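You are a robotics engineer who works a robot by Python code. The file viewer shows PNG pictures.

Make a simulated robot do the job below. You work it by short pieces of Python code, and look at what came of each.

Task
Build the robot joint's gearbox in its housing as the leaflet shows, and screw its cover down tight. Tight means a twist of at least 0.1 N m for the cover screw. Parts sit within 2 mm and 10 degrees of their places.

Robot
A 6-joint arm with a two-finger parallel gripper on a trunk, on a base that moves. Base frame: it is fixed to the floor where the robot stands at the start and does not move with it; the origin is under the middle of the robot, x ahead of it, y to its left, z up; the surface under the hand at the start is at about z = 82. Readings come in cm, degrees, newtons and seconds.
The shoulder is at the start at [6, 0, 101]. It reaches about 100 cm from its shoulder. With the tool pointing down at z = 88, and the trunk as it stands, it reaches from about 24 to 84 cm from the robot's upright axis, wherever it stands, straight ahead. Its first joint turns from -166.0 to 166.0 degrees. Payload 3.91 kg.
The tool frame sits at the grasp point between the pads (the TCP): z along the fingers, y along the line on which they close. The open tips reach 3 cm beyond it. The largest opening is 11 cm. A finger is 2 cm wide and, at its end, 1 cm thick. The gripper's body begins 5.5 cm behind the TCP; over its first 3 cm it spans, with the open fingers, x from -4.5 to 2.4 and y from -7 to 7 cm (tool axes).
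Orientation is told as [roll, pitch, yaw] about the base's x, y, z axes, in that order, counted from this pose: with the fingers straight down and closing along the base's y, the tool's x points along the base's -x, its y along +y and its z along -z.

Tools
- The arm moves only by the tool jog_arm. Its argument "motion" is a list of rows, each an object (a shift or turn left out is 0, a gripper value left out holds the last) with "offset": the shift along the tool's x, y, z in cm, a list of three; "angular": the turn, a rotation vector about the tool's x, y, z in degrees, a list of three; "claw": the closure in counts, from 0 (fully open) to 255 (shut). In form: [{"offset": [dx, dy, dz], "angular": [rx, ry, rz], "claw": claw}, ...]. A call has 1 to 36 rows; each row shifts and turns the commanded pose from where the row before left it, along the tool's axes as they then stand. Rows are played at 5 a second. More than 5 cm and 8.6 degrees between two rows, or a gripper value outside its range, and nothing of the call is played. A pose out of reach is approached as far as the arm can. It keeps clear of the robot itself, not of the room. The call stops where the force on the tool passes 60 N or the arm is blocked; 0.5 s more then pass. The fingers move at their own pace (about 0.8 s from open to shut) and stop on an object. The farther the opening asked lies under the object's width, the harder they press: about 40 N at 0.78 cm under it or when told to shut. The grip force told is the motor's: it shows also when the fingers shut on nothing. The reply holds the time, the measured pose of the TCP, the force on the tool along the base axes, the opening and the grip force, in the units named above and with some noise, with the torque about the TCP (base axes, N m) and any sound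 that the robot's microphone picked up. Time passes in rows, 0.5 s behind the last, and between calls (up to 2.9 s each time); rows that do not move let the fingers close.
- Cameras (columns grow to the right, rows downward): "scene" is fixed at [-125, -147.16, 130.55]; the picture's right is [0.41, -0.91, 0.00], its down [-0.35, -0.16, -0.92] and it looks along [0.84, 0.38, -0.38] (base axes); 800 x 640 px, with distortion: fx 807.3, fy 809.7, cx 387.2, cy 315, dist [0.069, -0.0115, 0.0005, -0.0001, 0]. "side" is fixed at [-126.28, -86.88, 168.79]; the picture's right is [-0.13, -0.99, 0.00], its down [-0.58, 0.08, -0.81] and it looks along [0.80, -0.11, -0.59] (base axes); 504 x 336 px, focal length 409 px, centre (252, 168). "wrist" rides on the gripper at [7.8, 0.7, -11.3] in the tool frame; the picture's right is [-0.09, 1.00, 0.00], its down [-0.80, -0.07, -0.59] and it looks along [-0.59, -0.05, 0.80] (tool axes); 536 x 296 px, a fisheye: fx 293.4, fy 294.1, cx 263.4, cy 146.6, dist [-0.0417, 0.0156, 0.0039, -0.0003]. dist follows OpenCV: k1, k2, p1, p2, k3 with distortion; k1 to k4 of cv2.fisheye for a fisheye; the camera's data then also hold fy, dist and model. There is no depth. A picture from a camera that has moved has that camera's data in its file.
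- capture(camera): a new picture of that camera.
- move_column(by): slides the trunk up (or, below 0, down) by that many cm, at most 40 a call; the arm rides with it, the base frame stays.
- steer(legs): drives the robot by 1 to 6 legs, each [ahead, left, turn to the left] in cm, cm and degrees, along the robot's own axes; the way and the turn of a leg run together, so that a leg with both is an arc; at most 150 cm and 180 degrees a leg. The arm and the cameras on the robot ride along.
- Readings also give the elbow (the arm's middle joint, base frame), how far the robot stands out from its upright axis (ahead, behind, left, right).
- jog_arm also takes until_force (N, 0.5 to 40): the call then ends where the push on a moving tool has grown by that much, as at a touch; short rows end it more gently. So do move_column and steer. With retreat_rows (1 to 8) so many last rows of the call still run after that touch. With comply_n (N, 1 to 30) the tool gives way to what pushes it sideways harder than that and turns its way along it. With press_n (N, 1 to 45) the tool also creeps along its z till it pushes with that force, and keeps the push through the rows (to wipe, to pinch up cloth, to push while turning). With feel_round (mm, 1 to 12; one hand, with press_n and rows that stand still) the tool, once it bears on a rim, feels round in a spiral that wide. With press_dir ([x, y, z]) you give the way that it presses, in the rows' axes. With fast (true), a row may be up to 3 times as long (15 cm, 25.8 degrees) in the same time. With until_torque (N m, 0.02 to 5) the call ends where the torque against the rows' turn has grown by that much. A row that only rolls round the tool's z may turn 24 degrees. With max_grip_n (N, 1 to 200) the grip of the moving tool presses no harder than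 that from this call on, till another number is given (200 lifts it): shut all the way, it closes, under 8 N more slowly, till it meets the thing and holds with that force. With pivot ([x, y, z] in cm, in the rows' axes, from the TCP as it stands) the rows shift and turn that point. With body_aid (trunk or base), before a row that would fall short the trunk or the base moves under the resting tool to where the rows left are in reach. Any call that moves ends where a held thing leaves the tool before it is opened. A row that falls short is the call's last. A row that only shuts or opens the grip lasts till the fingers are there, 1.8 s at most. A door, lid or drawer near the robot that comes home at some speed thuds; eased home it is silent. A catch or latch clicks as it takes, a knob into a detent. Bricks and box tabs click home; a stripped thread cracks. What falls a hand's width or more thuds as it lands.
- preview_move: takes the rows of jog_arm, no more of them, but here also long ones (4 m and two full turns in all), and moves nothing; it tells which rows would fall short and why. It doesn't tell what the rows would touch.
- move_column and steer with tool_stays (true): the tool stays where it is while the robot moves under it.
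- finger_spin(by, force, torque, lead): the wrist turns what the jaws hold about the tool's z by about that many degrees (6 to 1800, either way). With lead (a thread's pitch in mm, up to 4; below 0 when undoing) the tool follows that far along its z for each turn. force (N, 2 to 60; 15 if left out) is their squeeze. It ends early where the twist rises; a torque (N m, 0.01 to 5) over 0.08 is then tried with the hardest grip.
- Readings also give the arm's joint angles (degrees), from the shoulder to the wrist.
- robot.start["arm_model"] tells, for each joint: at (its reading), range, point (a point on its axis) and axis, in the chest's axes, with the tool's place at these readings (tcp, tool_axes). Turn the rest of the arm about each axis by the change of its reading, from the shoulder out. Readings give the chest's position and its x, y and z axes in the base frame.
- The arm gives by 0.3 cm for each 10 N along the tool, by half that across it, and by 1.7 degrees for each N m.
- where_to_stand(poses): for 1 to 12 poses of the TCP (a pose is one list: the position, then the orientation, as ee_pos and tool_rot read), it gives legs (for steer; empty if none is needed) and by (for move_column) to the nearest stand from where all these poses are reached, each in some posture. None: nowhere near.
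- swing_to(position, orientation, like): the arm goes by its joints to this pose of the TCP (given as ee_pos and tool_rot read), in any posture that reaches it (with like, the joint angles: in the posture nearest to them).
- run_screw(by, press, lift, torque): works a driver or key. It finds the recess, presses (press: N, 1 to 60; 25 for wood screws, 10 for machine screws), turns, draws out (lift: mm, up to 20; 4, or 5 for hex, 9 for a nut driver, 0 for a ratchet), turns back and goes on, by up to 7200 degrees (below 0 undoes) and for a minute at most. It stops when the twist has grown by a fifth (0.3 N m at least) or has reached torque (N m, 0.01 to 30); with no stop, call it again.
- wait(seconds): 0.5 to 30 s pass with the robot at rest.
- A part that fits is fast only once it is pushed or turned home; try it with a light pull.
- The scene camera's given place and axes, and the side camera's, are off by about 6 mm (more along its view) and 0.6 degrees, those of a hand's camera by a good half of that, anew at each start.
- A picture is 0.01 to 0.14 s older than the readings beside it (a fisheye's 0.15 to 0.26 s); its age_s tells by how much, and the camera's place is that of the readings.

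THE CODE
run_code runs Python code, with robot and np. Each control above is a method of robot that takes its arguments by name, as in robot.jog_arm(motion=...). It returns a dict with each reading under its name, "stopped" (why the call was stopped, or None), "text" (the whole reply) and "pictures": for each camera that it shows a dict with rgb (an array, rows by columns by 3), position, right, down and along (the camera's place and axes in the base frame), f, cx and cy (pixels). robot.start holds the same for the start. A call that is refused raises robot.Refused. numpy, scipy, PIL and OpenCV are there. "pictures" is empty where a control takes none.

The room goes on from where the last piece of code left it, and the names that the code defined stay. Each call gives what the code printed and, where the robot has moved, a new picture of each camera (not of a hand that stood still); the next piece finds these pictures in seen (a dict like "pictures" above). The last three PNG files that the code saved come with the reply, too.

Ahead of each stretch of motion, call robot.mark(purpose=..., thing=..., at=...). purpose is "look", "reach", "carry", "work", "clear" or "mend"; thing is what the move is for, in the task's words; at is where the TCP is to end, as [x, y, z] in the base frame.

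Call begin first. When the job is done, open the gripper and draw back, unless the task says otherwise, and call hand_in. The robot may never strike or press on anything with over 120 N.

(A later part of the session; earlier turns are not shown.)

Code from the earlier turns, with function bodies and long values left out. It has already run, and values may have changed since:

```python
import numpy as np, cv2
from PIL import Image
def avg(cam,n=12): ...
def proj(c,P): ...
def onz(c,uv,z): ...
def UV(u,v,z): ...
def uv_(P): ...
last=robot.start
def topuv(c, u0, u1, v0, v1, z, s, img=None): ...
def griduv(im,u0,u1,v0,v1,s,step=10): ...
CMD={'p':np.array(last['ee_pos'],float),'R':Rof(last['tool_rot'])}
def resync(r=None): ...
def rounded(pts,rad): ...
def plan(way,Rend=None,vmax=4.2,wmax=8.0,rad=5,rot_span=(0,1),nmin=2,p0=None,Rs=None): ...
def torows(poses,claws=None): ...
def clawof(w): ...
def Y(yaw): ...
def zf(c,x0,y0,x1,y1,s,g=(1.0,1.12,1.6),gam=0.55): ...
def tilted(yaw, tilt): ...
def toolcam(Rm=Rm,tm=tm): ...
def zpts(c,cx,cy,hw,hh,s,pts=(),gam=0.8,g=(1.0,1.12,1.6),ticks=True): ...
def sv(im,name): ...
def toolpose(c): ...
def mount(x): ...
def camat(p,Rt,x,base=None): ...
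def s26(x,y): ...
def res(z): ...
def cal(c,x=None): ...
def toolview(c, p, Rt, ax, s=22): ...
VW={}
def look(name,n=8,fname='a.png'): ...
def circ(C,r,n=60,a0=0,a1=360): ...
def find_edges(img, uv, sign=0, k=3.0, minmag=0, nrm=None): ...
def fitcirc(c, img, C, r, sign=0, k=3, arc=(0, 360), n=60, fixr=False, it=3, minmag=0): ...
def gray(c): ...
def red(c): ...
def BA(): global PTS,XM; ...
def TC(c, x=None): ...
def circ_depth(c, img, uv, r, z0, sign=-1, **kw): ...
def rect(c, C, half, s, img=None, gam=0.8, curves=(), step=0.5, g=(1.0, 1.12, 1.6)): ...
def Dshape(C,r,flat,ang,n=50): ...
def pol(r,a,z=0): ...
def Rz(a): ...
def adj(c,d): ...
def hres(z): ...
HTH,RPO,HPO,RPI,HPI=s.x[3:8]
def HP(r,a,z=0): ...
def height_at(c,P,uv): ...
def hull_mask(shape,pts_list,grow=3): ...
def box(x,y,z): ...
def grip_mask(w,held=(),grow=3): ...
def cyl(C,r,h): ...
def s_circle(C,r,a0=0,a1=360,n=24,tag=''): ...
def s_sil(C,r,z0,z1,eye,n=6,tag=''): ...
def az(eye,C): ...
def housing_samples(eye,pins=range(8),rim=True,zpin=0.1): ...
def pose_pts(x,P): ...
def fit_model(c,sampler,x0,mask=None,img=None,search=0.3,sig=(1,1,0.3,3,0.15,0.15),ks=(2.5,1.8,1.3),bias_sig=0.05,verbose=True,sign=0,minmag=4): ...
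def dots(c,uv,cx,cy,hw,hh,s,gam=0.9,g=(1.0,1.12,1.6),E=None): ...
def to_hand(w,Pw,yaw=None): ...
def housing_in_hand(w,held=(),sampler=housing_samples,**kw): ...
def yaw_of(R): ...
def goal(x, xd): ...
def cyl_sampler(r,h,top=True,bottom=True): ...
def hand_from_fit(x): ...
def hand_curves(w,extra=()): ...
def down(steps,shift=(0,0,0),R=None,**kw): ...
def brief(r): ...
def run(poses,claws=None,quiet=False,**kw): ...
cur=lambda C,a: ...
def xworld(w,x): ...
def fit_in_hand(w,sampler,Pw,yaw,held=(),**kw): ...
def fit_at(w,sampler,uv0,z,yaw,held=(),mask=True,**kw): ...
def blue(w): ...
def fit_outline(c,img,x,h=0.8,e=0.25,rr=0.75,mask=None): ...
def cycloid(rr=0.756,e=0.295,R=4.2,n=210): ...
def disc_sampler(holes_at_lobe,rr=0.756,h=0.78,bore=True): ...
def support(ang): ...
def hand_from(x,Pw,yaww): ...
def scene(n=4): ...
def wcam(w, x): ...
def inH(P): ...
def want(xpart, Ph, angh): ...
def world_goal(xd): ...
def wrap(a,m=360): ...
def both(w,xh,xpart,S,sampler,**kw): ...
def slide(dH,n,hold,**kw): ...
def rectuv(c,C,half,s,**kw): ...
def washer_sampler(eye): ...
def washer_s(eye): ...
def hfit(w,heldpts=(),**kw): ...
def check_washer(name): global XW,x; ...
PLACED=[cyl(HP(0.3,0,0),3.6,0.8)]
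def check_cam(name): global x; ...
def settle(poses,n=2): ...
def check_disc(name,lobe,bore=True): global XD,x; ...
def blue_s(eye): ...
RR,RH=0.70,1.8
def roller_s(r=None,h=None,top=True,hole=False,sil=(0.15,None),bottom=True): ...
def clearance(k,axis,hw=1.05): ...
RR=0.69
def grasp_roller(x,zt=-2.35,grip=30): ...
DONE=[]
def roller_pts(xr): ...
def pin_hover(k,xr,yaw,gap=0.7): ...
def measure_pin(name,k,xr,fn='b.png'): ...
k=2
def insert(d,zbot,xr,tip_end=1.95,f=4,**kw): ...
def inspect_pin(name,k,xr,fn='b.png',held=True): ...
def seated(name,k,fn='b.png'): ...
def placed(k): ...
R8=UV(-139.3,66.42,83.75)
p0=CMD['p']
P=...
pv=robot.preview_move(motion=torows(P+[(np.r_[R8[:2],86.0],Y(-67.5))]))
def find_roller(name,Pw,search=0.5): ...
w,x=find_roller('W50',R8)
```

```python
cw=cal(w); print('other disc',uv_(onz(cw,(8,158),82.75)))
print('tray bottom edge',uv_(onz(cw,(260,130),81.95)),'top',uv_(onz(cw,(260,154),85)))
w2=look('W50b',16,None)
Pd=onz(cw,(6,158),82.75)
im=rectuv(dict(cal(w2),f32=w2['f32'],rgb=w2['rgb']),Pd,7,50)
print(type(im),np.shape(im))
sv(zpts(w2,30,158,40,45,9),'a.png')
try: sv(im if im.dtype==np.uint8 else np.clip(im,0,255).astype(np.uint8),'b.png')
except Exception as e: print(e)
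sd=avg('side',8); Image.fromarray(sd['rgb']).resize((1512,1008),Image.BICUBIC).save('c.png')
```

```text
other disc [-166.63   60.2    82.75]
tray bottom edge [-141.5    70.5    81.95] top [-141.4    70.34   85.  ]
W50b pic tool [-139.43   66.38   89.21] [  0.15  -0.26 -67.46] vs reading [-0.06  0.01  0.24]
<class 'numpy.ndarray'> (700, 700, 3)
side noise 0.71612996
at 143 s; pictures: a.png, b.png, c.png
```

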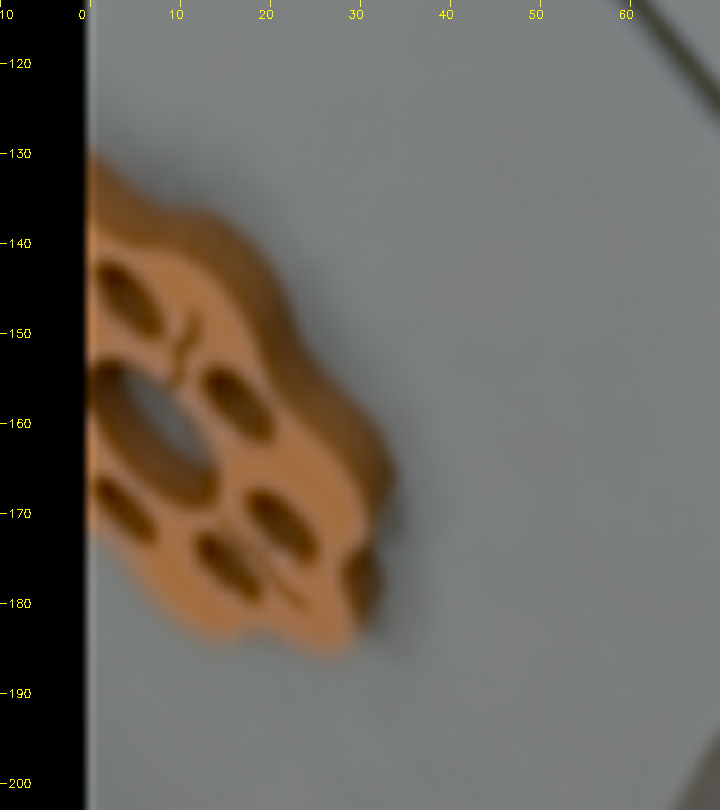

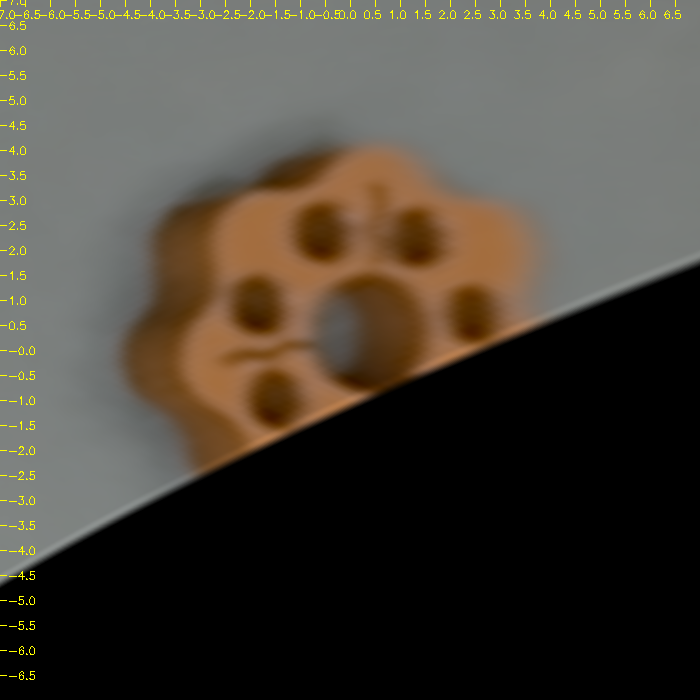

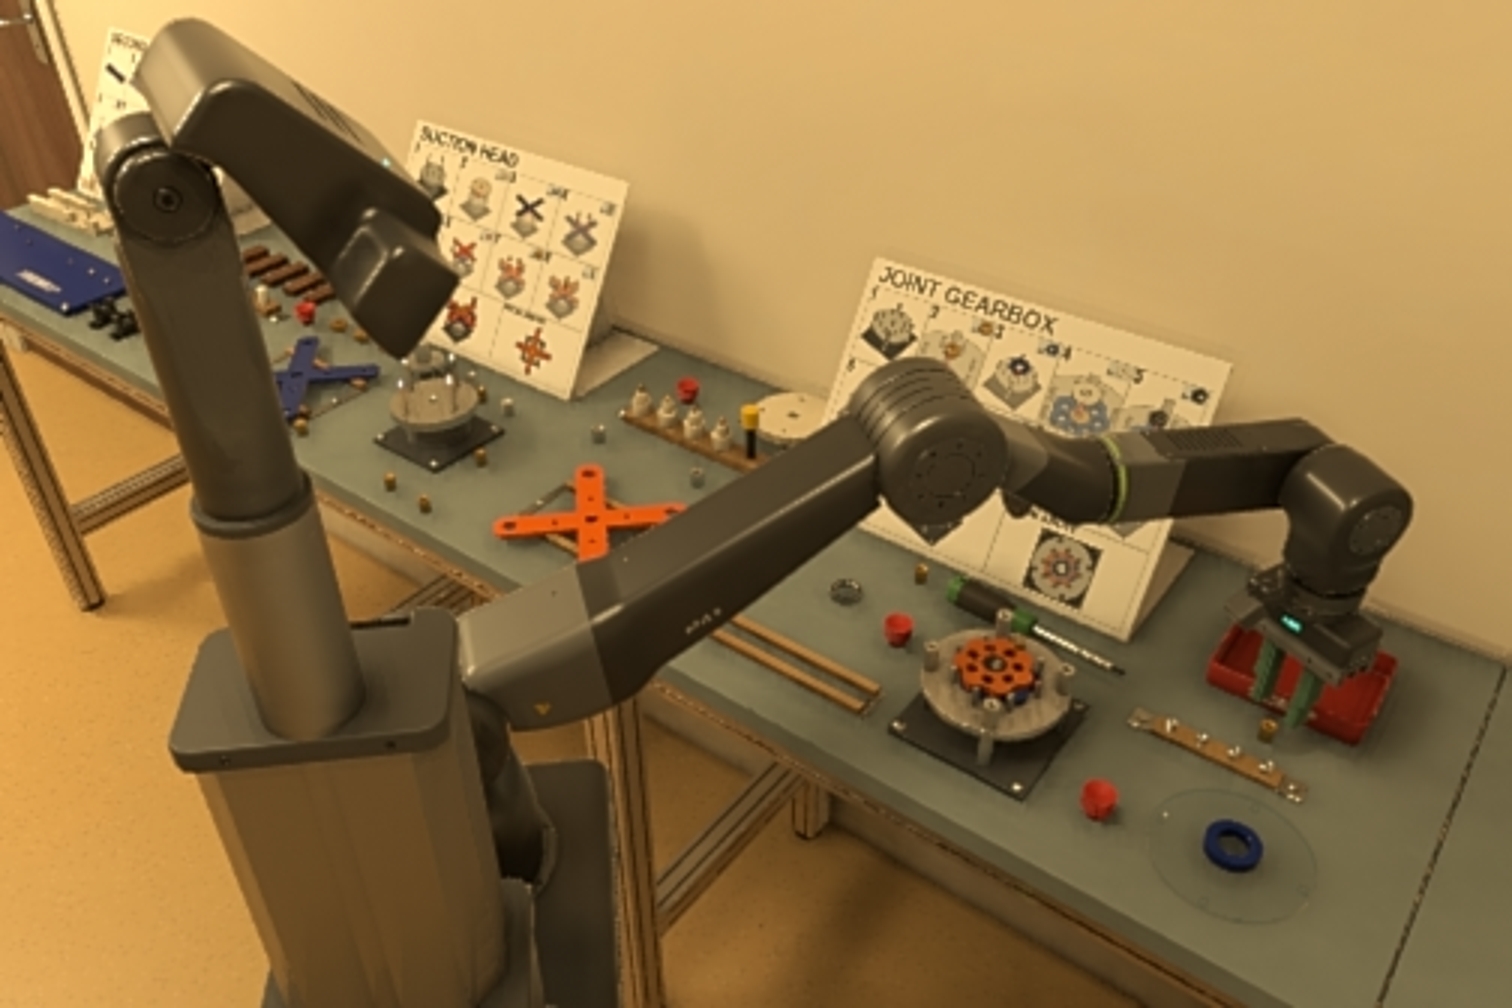

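```python
def zfix(w,x,ztop=83.75):
    # slide the fit along the line of sight to the height given by the mean of command and readings
    tp,tR=toolpose(w); z=ztop-np.mean([tp[2],w['ee'][2],w['cmd'][0][2]]); c=np.array(TC(w)['position'])
    return np.r_[c+(x[:3]-c)*(z-c[2])/(x[2]-c[2]),0]
def held_roller(name,zt=-2.35):
    w=look(name,6,None)
    xr,uv,E=fit_model(TC(w),roller_s(),np.array([0,0,zt,0]),grip_mask(w,grow=1),search=0.2,sig=(1,1,0.03,1,.1,.1),bias_sig=0.03)
    c=proj(TC(w),[0,0,-2.8]); sv(dots(w,uv,c[0],c[1],45,30,8,E=E),'a.png'); return w,xr
x=zfix(w,x); print(x)
grasp_roller(x)
w,xr=held_roller('W51')
assert 1.1<last['width']<1.4 and abs(xr[0])<0.3
k=0
p,R=pin_hover(k,xr,-67.5); p=p+Rz(HTH)@np.array([-0.12,0.03,0])
robot.mark(purpose='carry',thing='roller',at=[float(p[0]),float(p[1]),float(p[2]-1.7)])
p0=CMD['p']
P=settle(plan([np.r_[p0[:2]*0.95+p[:2]*0.05,97.0],np.r_[p[:2],97.2],p],R,rad=4))
run(P)
w,S,xh,xr,dW,dB=measure_pin('W52',k,xr)
```

```text
[-0.013  0.305 -5.311  0.   ]
stop: None | t 145.2 pos [-51.23, -145.34, 86.09] uv [-139.     66.55   86.09] rot [0.0, -0.1, -67.5] F [0.2, 0.4, 0.4] T [-0.01, -0.02, -0.03] w 1.28 g 28.3
    {'mean force': [-0.29, 0.51, 0.21], "joints allow a turn about the tool's z of": [180.0, -150.0]}
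   err vs cmd [ 0.03 -0.    0.05] rot [ 0.  -0.1  0. ]
W51 pic tool [-139.     66.56   86.29] [ -0.16  -0.21 -67.51] vs reading [ 0.   -0.01  0.2 ]
fit [ 0.03  -0.004 -2.349  0.    -0.     0.001] sd [0.03  0.015 0.03  1.   ] {'bot': -0.001, 'sil': 0.005, 'top': 0.012} n 25 / 37 med 0.05
stop: None | t 147.9 pos [-48.82, -122.89, 94.5] uv [-121.42   52.38   94.5 ] rot [0.0, -0.1, -67.5] F [-0.6, 0.2, -0.5] T [-0.03, 0.04, 0.0] w 1.27 g 28.4
    {'mean force': [0.52, 0.26, -0.14], "joints allow a turn about the tool's z of": [180.0, -160.0]}
   err vs cmd [-0.06  0.05  0.06] rot [ 0.  -0.1 -0. ]
W52 pic tool [-121.38   52.38   94.59] [ -0.09  -0.17 -67.55] vs reading [0.03 0.03 0.09]
fit [ 0.033  0.005 -2.35  -0.     0.002  0.001] sd [0.022 0.015 0.03  1.   ] {'bot': 0.003, 'sil': -0.017, 'top': -0.007} n 29 / 37 med 0.07
   housing in hand [ -1.493   3.859  -6.719 -66.984   0.231   0.114] n 110 / 119 vs reading [0.04 0.11 0.17 0.02]
   hand tilt vs housing [0.23 0.11]
fit [ -48.888 -122.859   92.08     0.001    0.001    0.   ] sd [0.086 0.029 0.03  1.   ] {'bot': -0.001, 'sil': 0.09} n 20 / 28 med 0.26
   bottom minus pin: wrist only [-0.075 -0.103  2.588] both [-0.086 -0.13   2.608] [array([-0.1, -0.3]), array([ 0.1, -0.1])]
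at 148 s; pictures: scene, wrist, side, a.png, b.png
```

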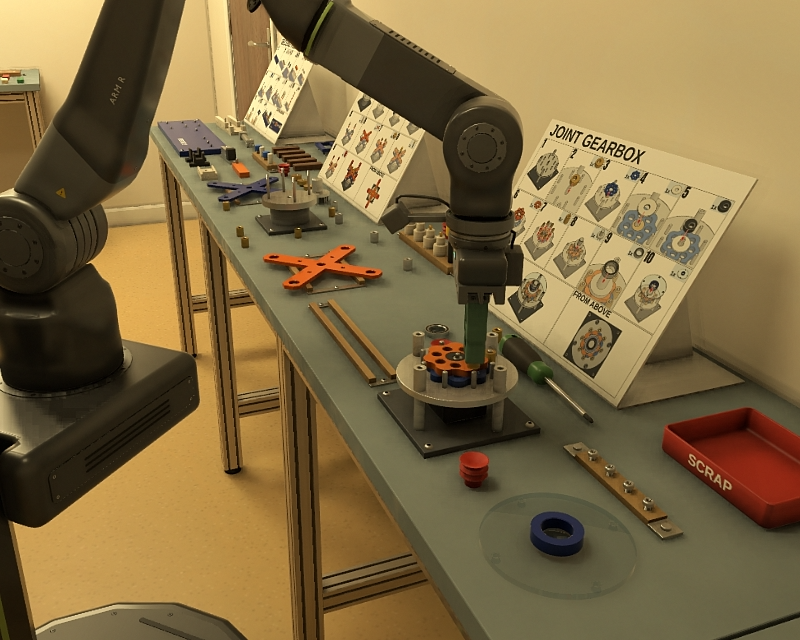

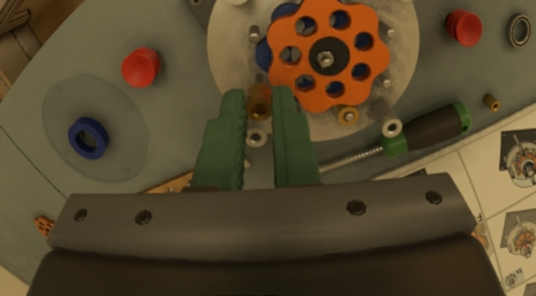

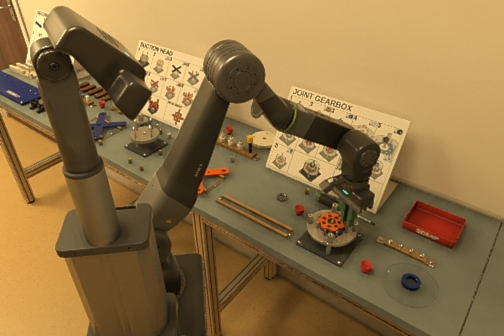

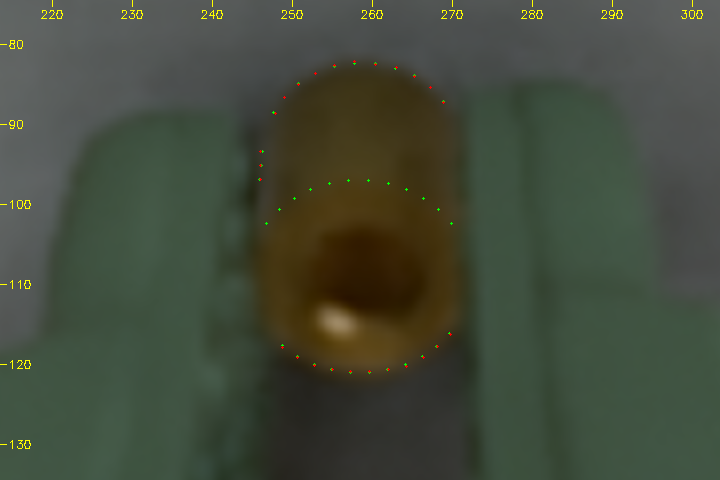

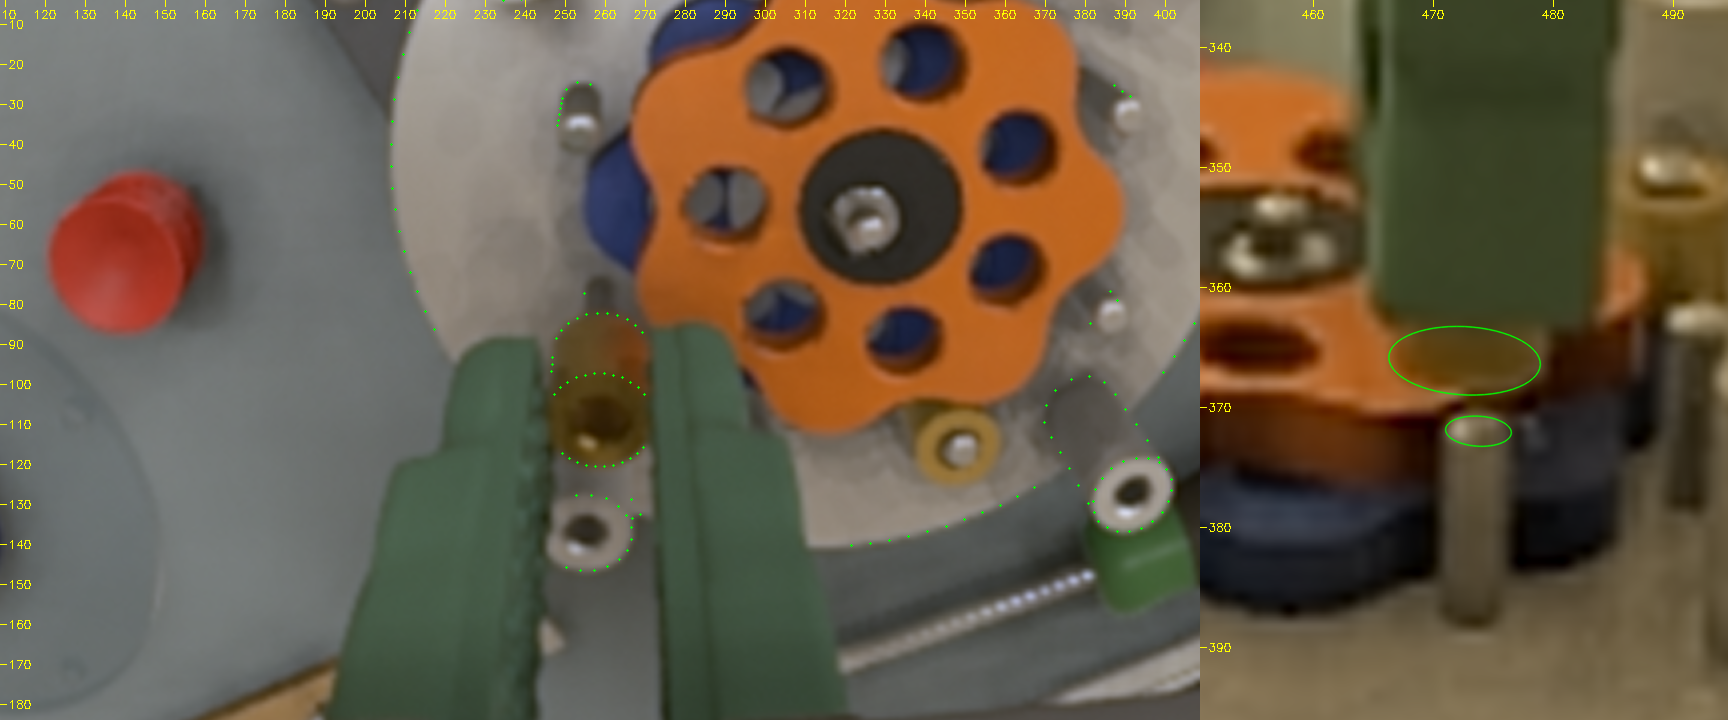

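```python
def insert_release(name,k,d,xr):
    r,pend=insert(d,d[2],xr,tip_end=1.97)
    if r['stopped'] or np.linalg.norm(r['ft_force'])>3:
        print('NOT THROUGH'); return inspect_pin(name,k,xr)
    robot.mark(purpose='clear',thing='roller',at=[float(a) for a in CMD['p']])
    run([(CMD['p'],CMD['R'])]*2,[clawof(2.3)]*2)
    return seated(name,k)
out=insert_release('W53',k,np.array([-0.07,-0.085,2.59]),xr)
```

```text
stop: stopped in row 6: the force on the tool changed by as much as was asked; the commanded pose now lies on the row's line, as far along as the tool got | t 149.5 pos [-48.72, -122.95, 93.81] uv [-121.39   52.49   93.81] rot [0.0, -0.1, -67.5] F [-1.0, 0.3, -0.2] T [0.02, -0.01, 0.0] w 1.27 g 27.3
    {"joints allow a turn about the tool's z of": [180.0, -160.0], 'stopped in row 6': "the force on the tool changed by as much as was asked; the commanded pose now lies on the row's line, as far along as the tool got"}
   planned 1.73 went 0.63
NOT THROUGH
W53 pic tool [-121.44   52.63   93.91] [ -0.11  -0.24 -67.54] vs reading [ 0.06 -0.14  0.1 ]
fit [ 0.031  0.001 -2.349 -0.     0.001  0.002] sd [0.025 0.02  0.03  1.   ] {'bot': 0.002, 'sil': 0.004, 'top': -0.003} n 22 / 37 med 0.06
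   housing in hand [ -1.641   3.855  -6.    -67.012   0.181   0.152] n 109 / 117 vs reading [0.16 0.14 0.21 0.  ]
   bottom minus pin [-0.014  0.03   1.867] tips 2.98
at 150 s; pictures: scene, wrist, side, b.png
```

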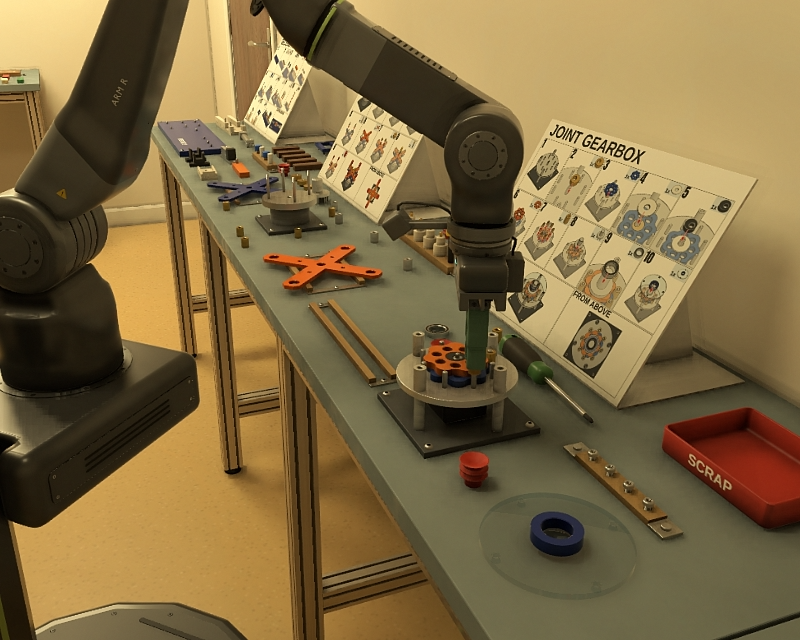

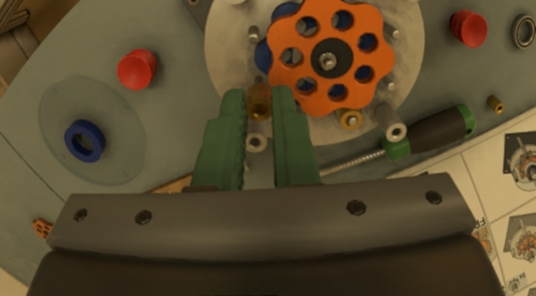

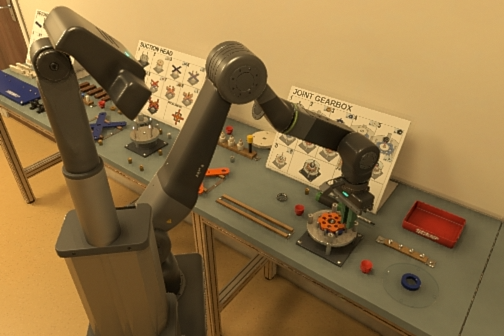

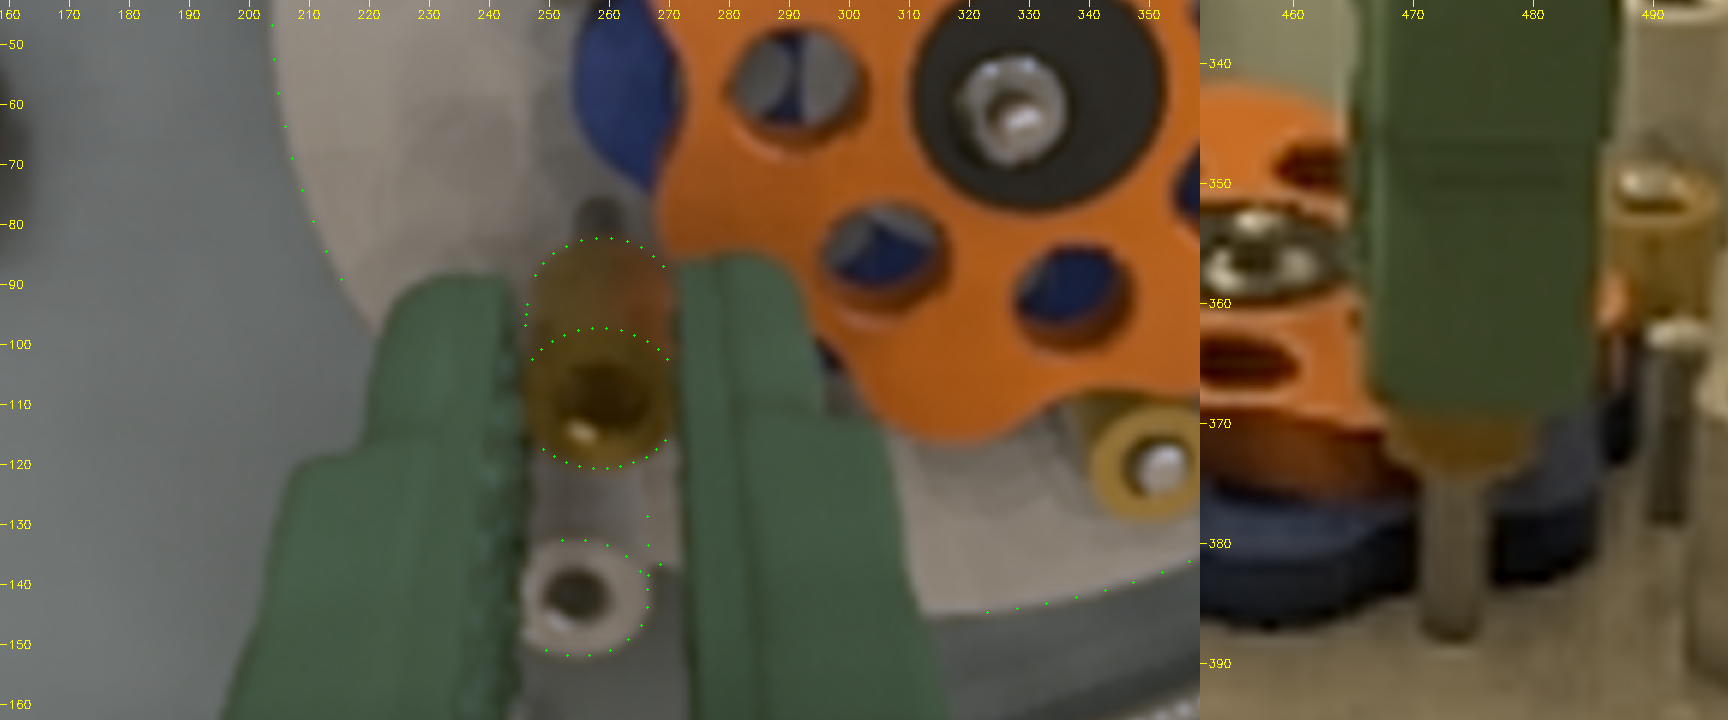

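```python
def insert2(d,zbot,xr,f=6,tip_end=1.97):
    tip=zbot+RH-(xr[2]+3.04); D=tip-tip_end; sh=-(Rz(HTH)@np.r_[d[:2],0]); z0=CMD['p'][2]
    st=[0,0.08,0.12,0.15]; n=max(1,int(np.ceil((D-sum(st))/0.3)))
    r=down(st+[(D-sum(st))/n]*n,sh,until_force=f); print('   planned',round(D,2),'went',round(z0-r['ee_pos'][2],2)); return r
r=insert2(np.array([-0.01,0.045]),1.87,xr)
if r['stopped'] or np.linalg.norm(r['ft_force'])>3: out=inspect_pin('W54',k,xr)
else:
    robot.mark(purpose='clear',thing='roller',at=[float(a) for a in CMD['p']])
    run([(CMD['p'],CMD['R'])]*2,[clawof(2.3)]*2); out=seated('W54',k)
```

```text
stop: None | t 151.4 pos [-48.88, -123.04, 92.66] uv [-121.57   52.44   92.66] rot [0.1, -0.1, -67.5] F [0.8, 1.1, 0.9] T [-0.01, -0.07, 0.02] w 1.27 g 28.2
    {"joints allow a turn about the tool's z of": [180.0, -160.0]}
   err vs cmd [-0.12 -0.11 -0.14] rot [ 0.1 -0.1  0. ]
   planned 1.01 went 1.15
stop: None | t 152.4 pos [-48.89, -123.1, 92.73] uv [-121.62   52.47   92.73] rot [0.1, -0.1, -67.5] F [0.9, 0.8, -0.4] T [0.02, -0.01, -0.03] w 2.28 g 0.1
    {'mean force': [0.62, 0.1, -0.14], "joints allow a turn about the tool's z of": [180.0, -160.0]}
   err vs cmd [-0.13 -0.17 -0.07] rot [ 0.1 -0.1  0. ]
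W54 pic tool [-121.5    52.46   92.81] [ -0.03   0.03 -67.57] vs reading [0.07 0.1  0.08]
   housing in hand [ -1.598   3.981  -5.028 -66.977   0.004   0.08 ] n 124 / 141 vs reading [0.04 0.16 0.09 0.  ]
at 152 s; pictures: scene, wrist, side, b.png
```

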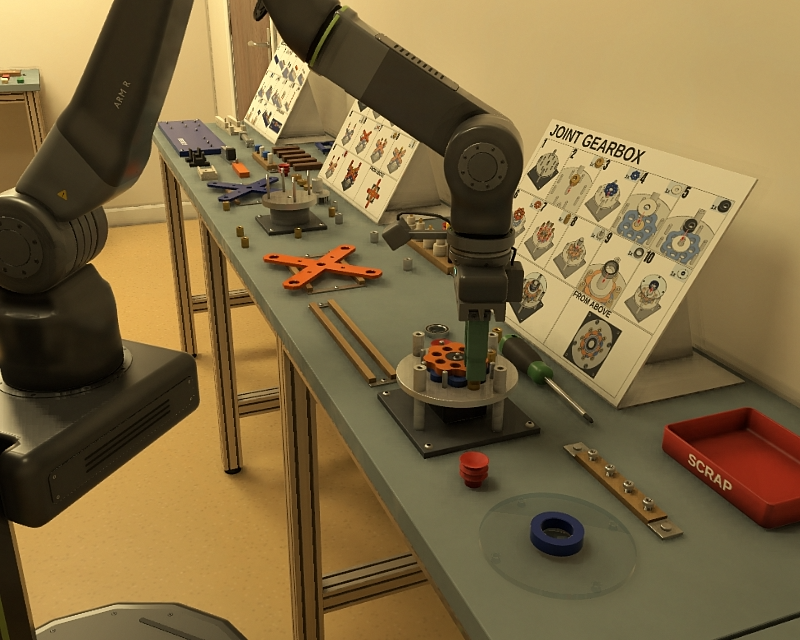

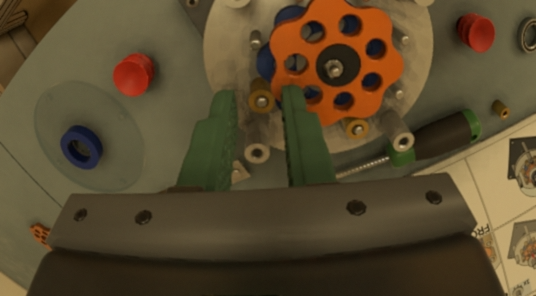

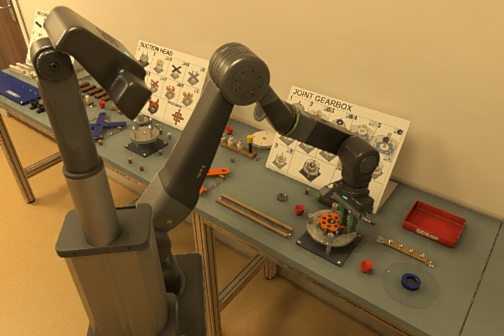

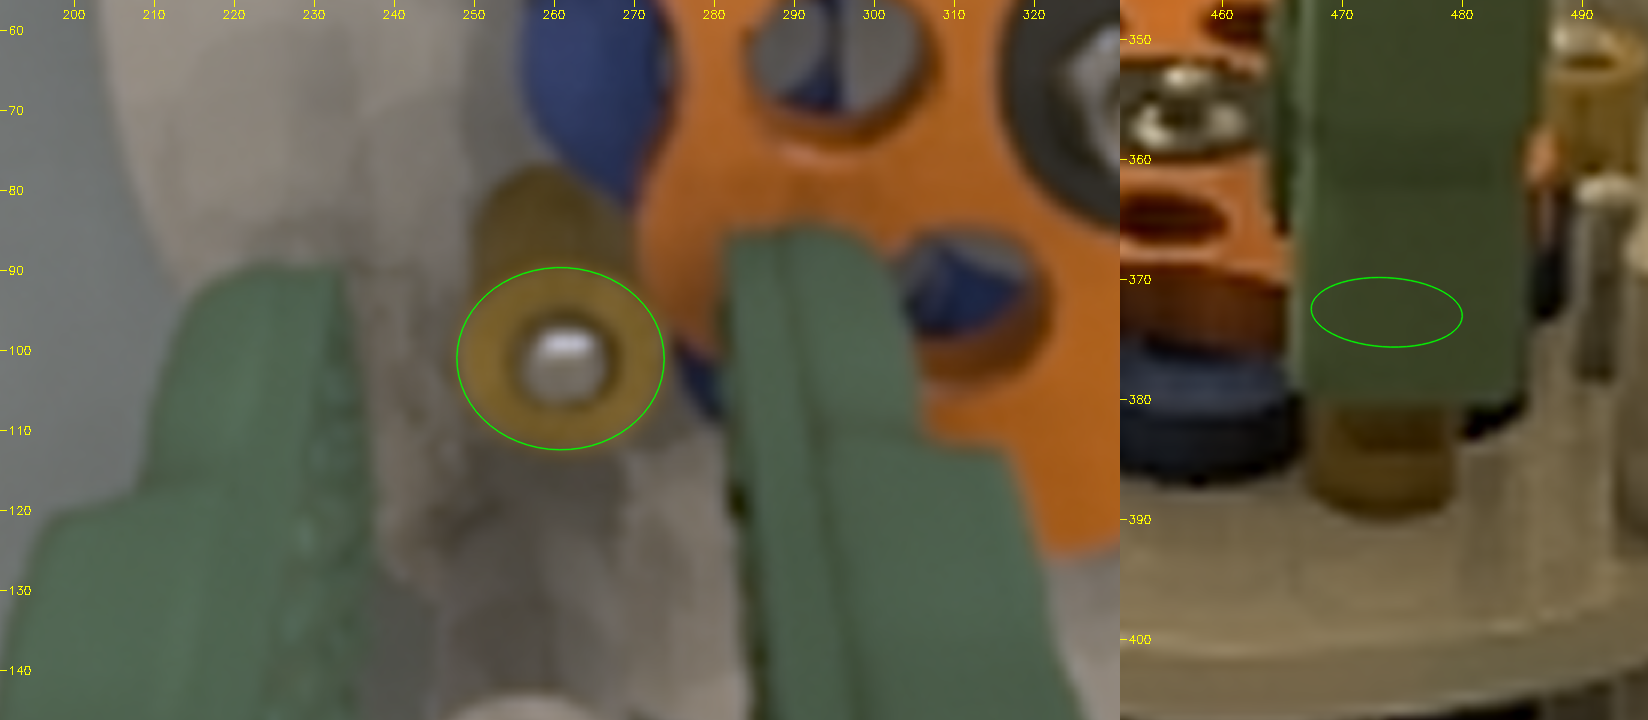

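```python
placed(0)
w,S,xh=out; cw=wcam(w,xh)
sv(zpts(w,470,115,60,40,10),'a.png')
R7=UV(-100.94,66.59,83.75)
print(proj(cw,R7), proj(S,R7))
im=rectuv(dict(cw,f32=w['f32'],rgb=w['rgb']),UV(-101,66.5,83.4),7,50); sv(im,'b.png')
w5=VW['W45']; print('R7 from W45',uv_(onz(cal(w5),(1137/2.6,424/2.6),83.75)))
```

```text
[504.679 113.006] [496.614 329.163]
R7 from W45 [-100.71   66.8    83.75]
at 152 s; pictures: a.png, b.png
```

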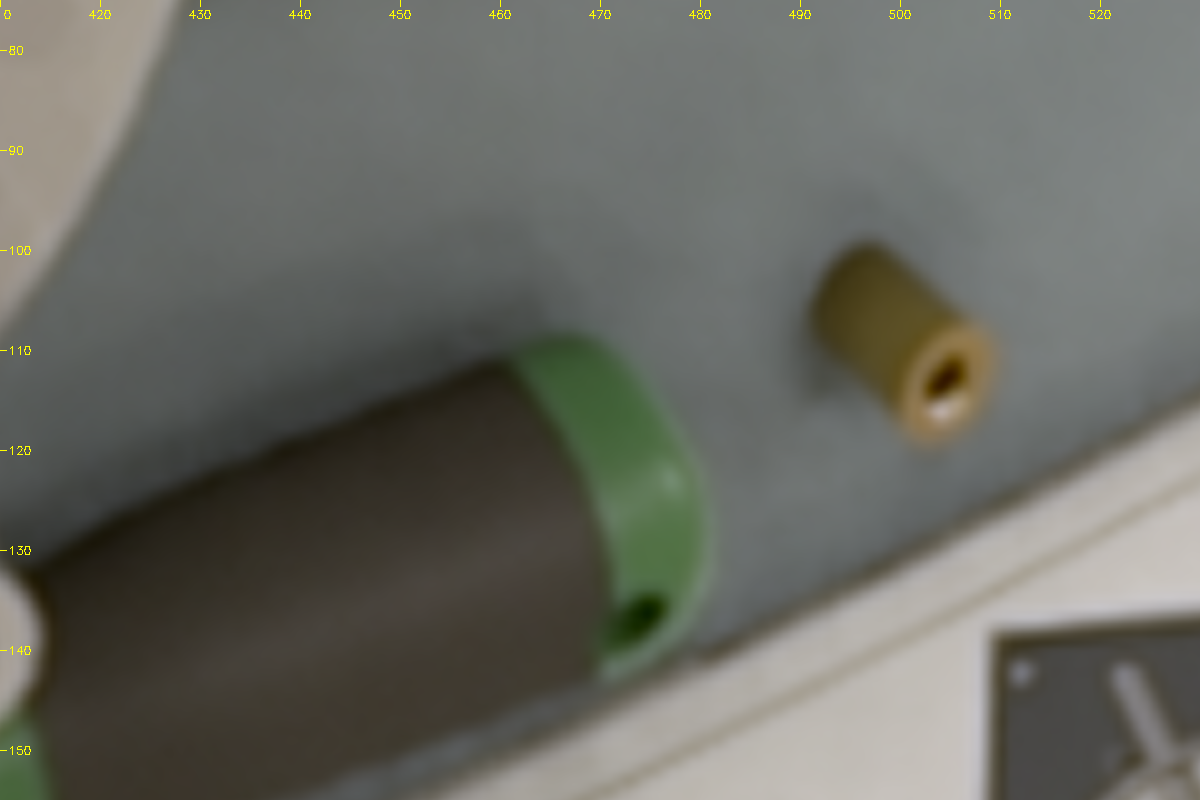

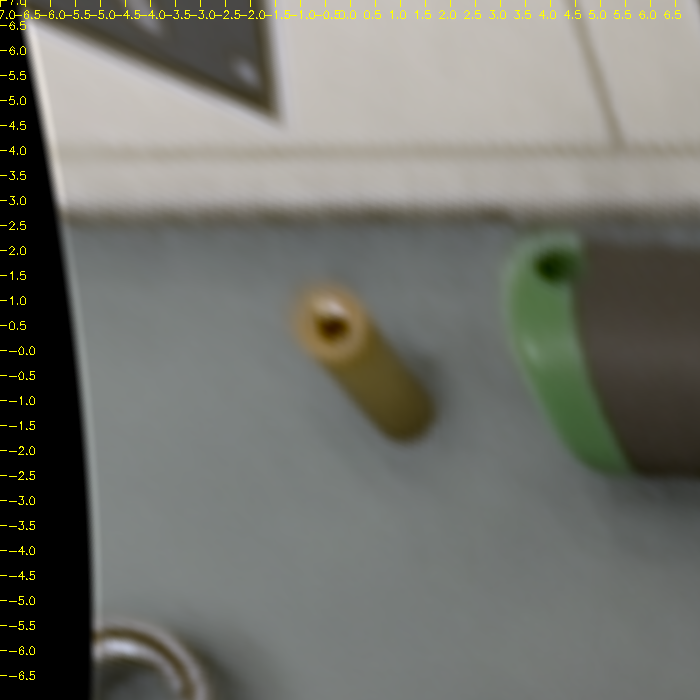

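```python
def reach_roller(name,Pw,yaw,op=2.8,ztop=97.0,zh=89.0,rot_span=(0.06,0.95),lean=0.1,via=()):
    p0=CMD['p']
    robot.mark(purpose='reach',thing='roller',at=[float(Pw[0]),float(Pw[1]),86.1])
    P=settle(plan([np.r_[p0[:2],ztop]]+list(via)+[np.r_[Pw[:2]*(1-lean)+p0[:2]*lean,ztop-0.5],np.r_[Pw[:2],zh]],Y(yaw),rad=3.5,rot_span=rot_span,wmax=8.4))
    run(P,[None,None]+[clawof(op)]*(len(P)-2))
    w,x=find_roller(name,Pw); x=zfix(w,x); print(x); return w,x
R7=UV(-100.9,66.6,83.75)
w,x=reach_roller('W55',R7,-67.5,op=2.6)
```

```text
stop: None | t 155.7 pos [-24.36, -118.51, 88.9] uv [-101.02   66.57   88.9 ] rot [0.1, -0.1, -67.5] F [-0.3, -0.3, 0.2] T [0.0, -0.02, 0.01] w 2.55 g 0.0
    {'mean force': [-0.18, 0.21, -0.15], "joints allow a turn about the tool's z of": [150.0, -190.0]}
   err vs cmd [-0.11 -0.07 -0.1 ] rot [ 0.1 -0.1  0. ]
W55 pic tool [-101.1    66.6    88.88] [ -0.01  -0.04 -67.5 ] vs reading [-0.03 -0.07 -0.02]
fit [ 0.01   0.237 -5.128 67.502  0.021  0.035] sd [0.024 0.006 0.05  1.   ] {'bot': -0.002, 'sil': -0.007, 'top': 0.014} n 61 / 64 med 0.07
   -> world [-100.89   66.71   83.75] 360.0
[ 0.032  0.235 -5.175  0.   ]
at 156 s; pictures: scene, wrist, side, b.png
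```

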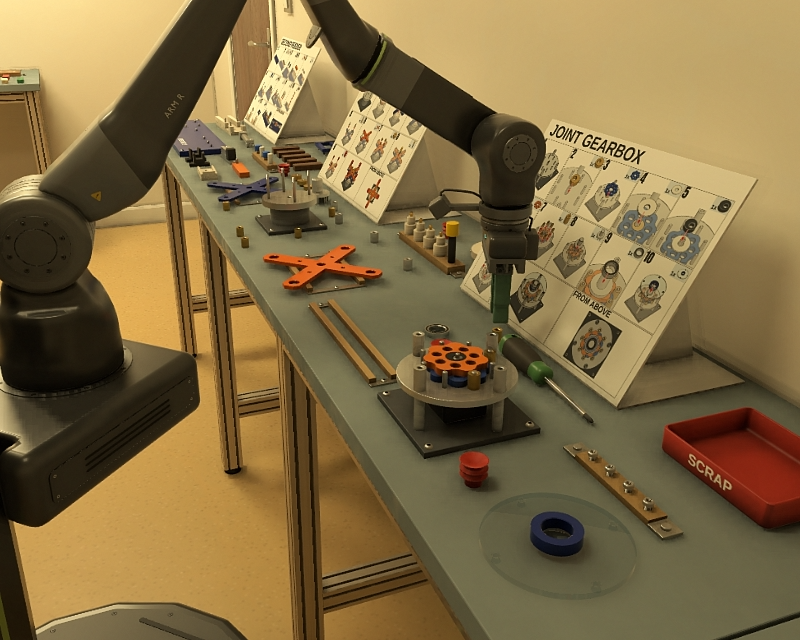

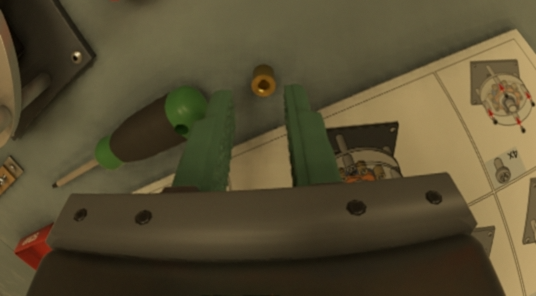

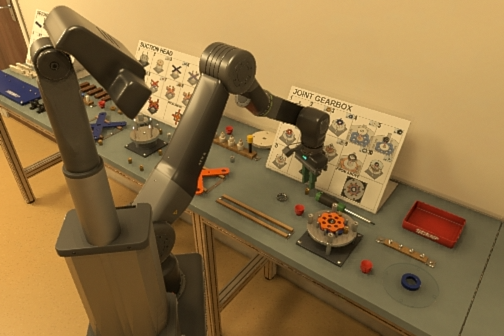

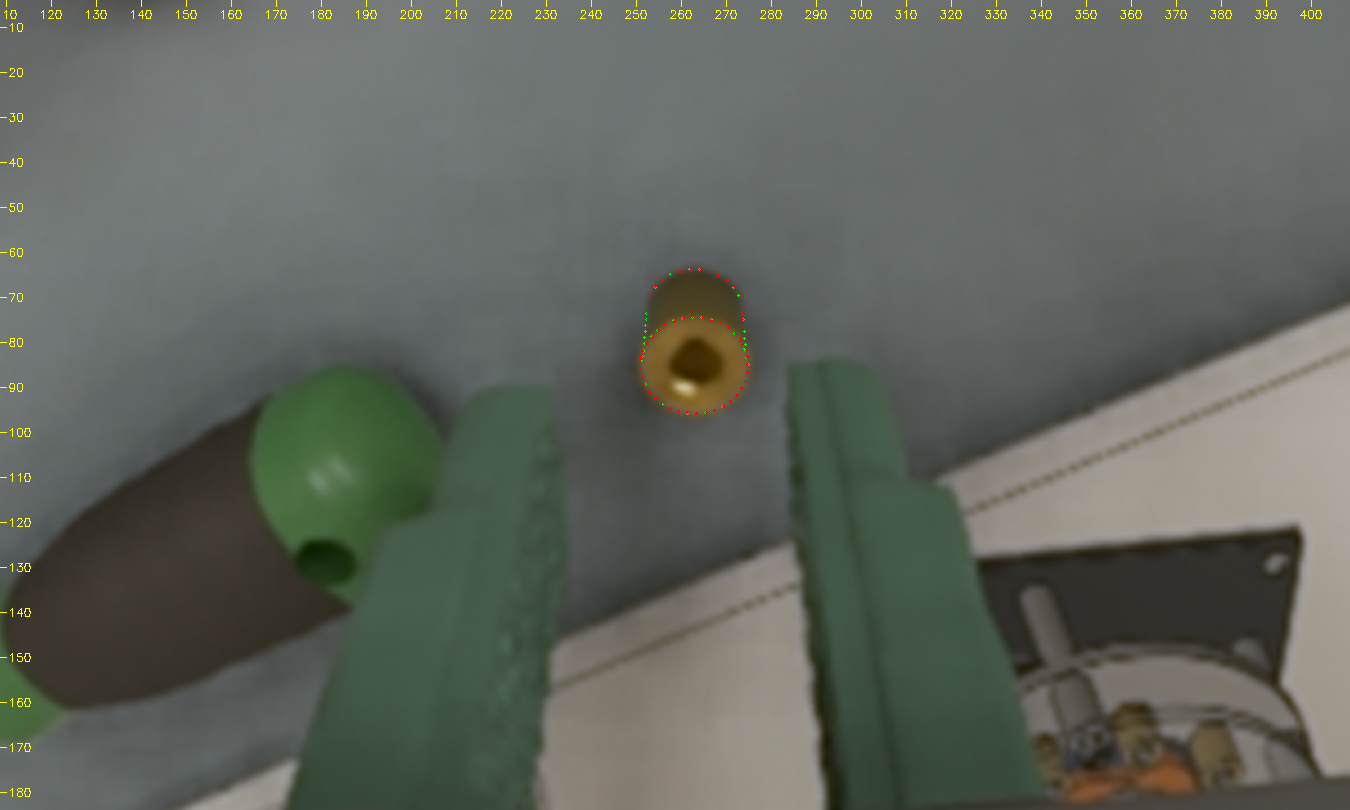

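```python
def take_and_carry(n1,n2,x,k,yaw,ff=(0,0),ztop=97.0,via=(),rot_span=(0.1,0.9),lean=0.05):
    grasp_roller(x)
    w,xr=held_roller(n1)
    assert 1.1<last['width']<1.4 and abs(xr[0])<0.3
    p,R=pin_hover(k,xr,yaw,gap=0.6); p=p+Rz(HTH)@np.r_[ff,0]
    robot.mark(purpose='carry',thing='roller',at=[float(p[0]),float(p[1]),float(p[2]-1.6)])
    p0=CMD['p']
    P=settle(plan([np.r_[p0[:2]*(1-lean)+p[:2]*lean,ztop]]+list(via)+[np.r_[p[:2],97.2],p],R,rad=4,rot_span=rot_span,wmax=8.4))
    run(P)
    return measure_pin(n2,k,xr)
k=3
w,S,xh,xr,dW,dB=take_and_carry('W56','W57',x,k,-67.5)
```

```text
stop: None | t 157.6 pos [-24.14, -118.44, 86.0] uv [-100.82   66.68   86.  ] rot [0.0, -0.1, -67.5] F [-0.3, -0.4, -0.5] T [-0.02, 0.0, -0.01] w 1.28 g 27.0
    {'mean force': [0.05, 0.01, 0.07], "joints allow a turn about the tool's z of": [150.0, -190.0]}
   err vs cmd [-0.12 -0.06 -0.17] rot [ 0.  -0.1  0. ]
W56 pic tool [-100.72   66.69   86.11] [ -0.02  -0.13 -67.5 ] vs reading [0.07 0.06 0.11]
fit [ 0.041 -0.009 -2.348  0.    -0.003  0.002] sd [0.03  0.014 0.03  1.   ] {'bot': 0.006, 'sil': 0.009, 'top': 0.014} n 24 / 37 med 0.05
stop: None | t 160.6 pos [-41.89, -120.05, 94.29] uv [-114.51   55.27   94.29] rot [0.1, -0.1, -67.5] F [0.2, 0.3, 0.9] T [-0.01, 0.02, -0.01] w 1.28 g 27.4
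    {'mean force': [0.29, -0.15, -0.1], "joints allow a turn about the tool's z of": [170.0, -170.0]}
   err vs cmd [-0.17 -0.09 -0.05] rot [ 0.1 -0.1  0. ]
W57 pic tool [-114.46   55.3    94.39] [ -0.13  -0.14 -67.47] vs reading [0.06 0.01 0.1 ]
fit [ 0.044 -0.011 -2.347 -0.    -0.004  0.002] sd [0.019 0.014 0.03  1.   ] {'bot': 0.0, 'sil': 0.017, 'top': -0.004} n 29 / 38 med 0.07
   housing in hand [ -1.556  -3.623  -6.599 -67.038   0.163   0.181] n 134 / 149 vs reading [0.03 0.13 0.1  0.04]
   hand tilt vs housing [0.16 0.18]
fit [ -41.809 -120.012   91.939    0.       0.001   -0.001] sd [0.075 0.028 0.03  1.   ] {'bot': -0.003, 'sil': 0.008} n 18 / 28 med 0.05
   bottom minus pin: wrist only [ 0.251 -0.095  2.447] both [ 0.227 -0.139  2.536] [array([-0. , -0.1]), array([ 0. , -0.1])]
at 161 s; pictures: scene, wrist, side, a.png, b.png
```

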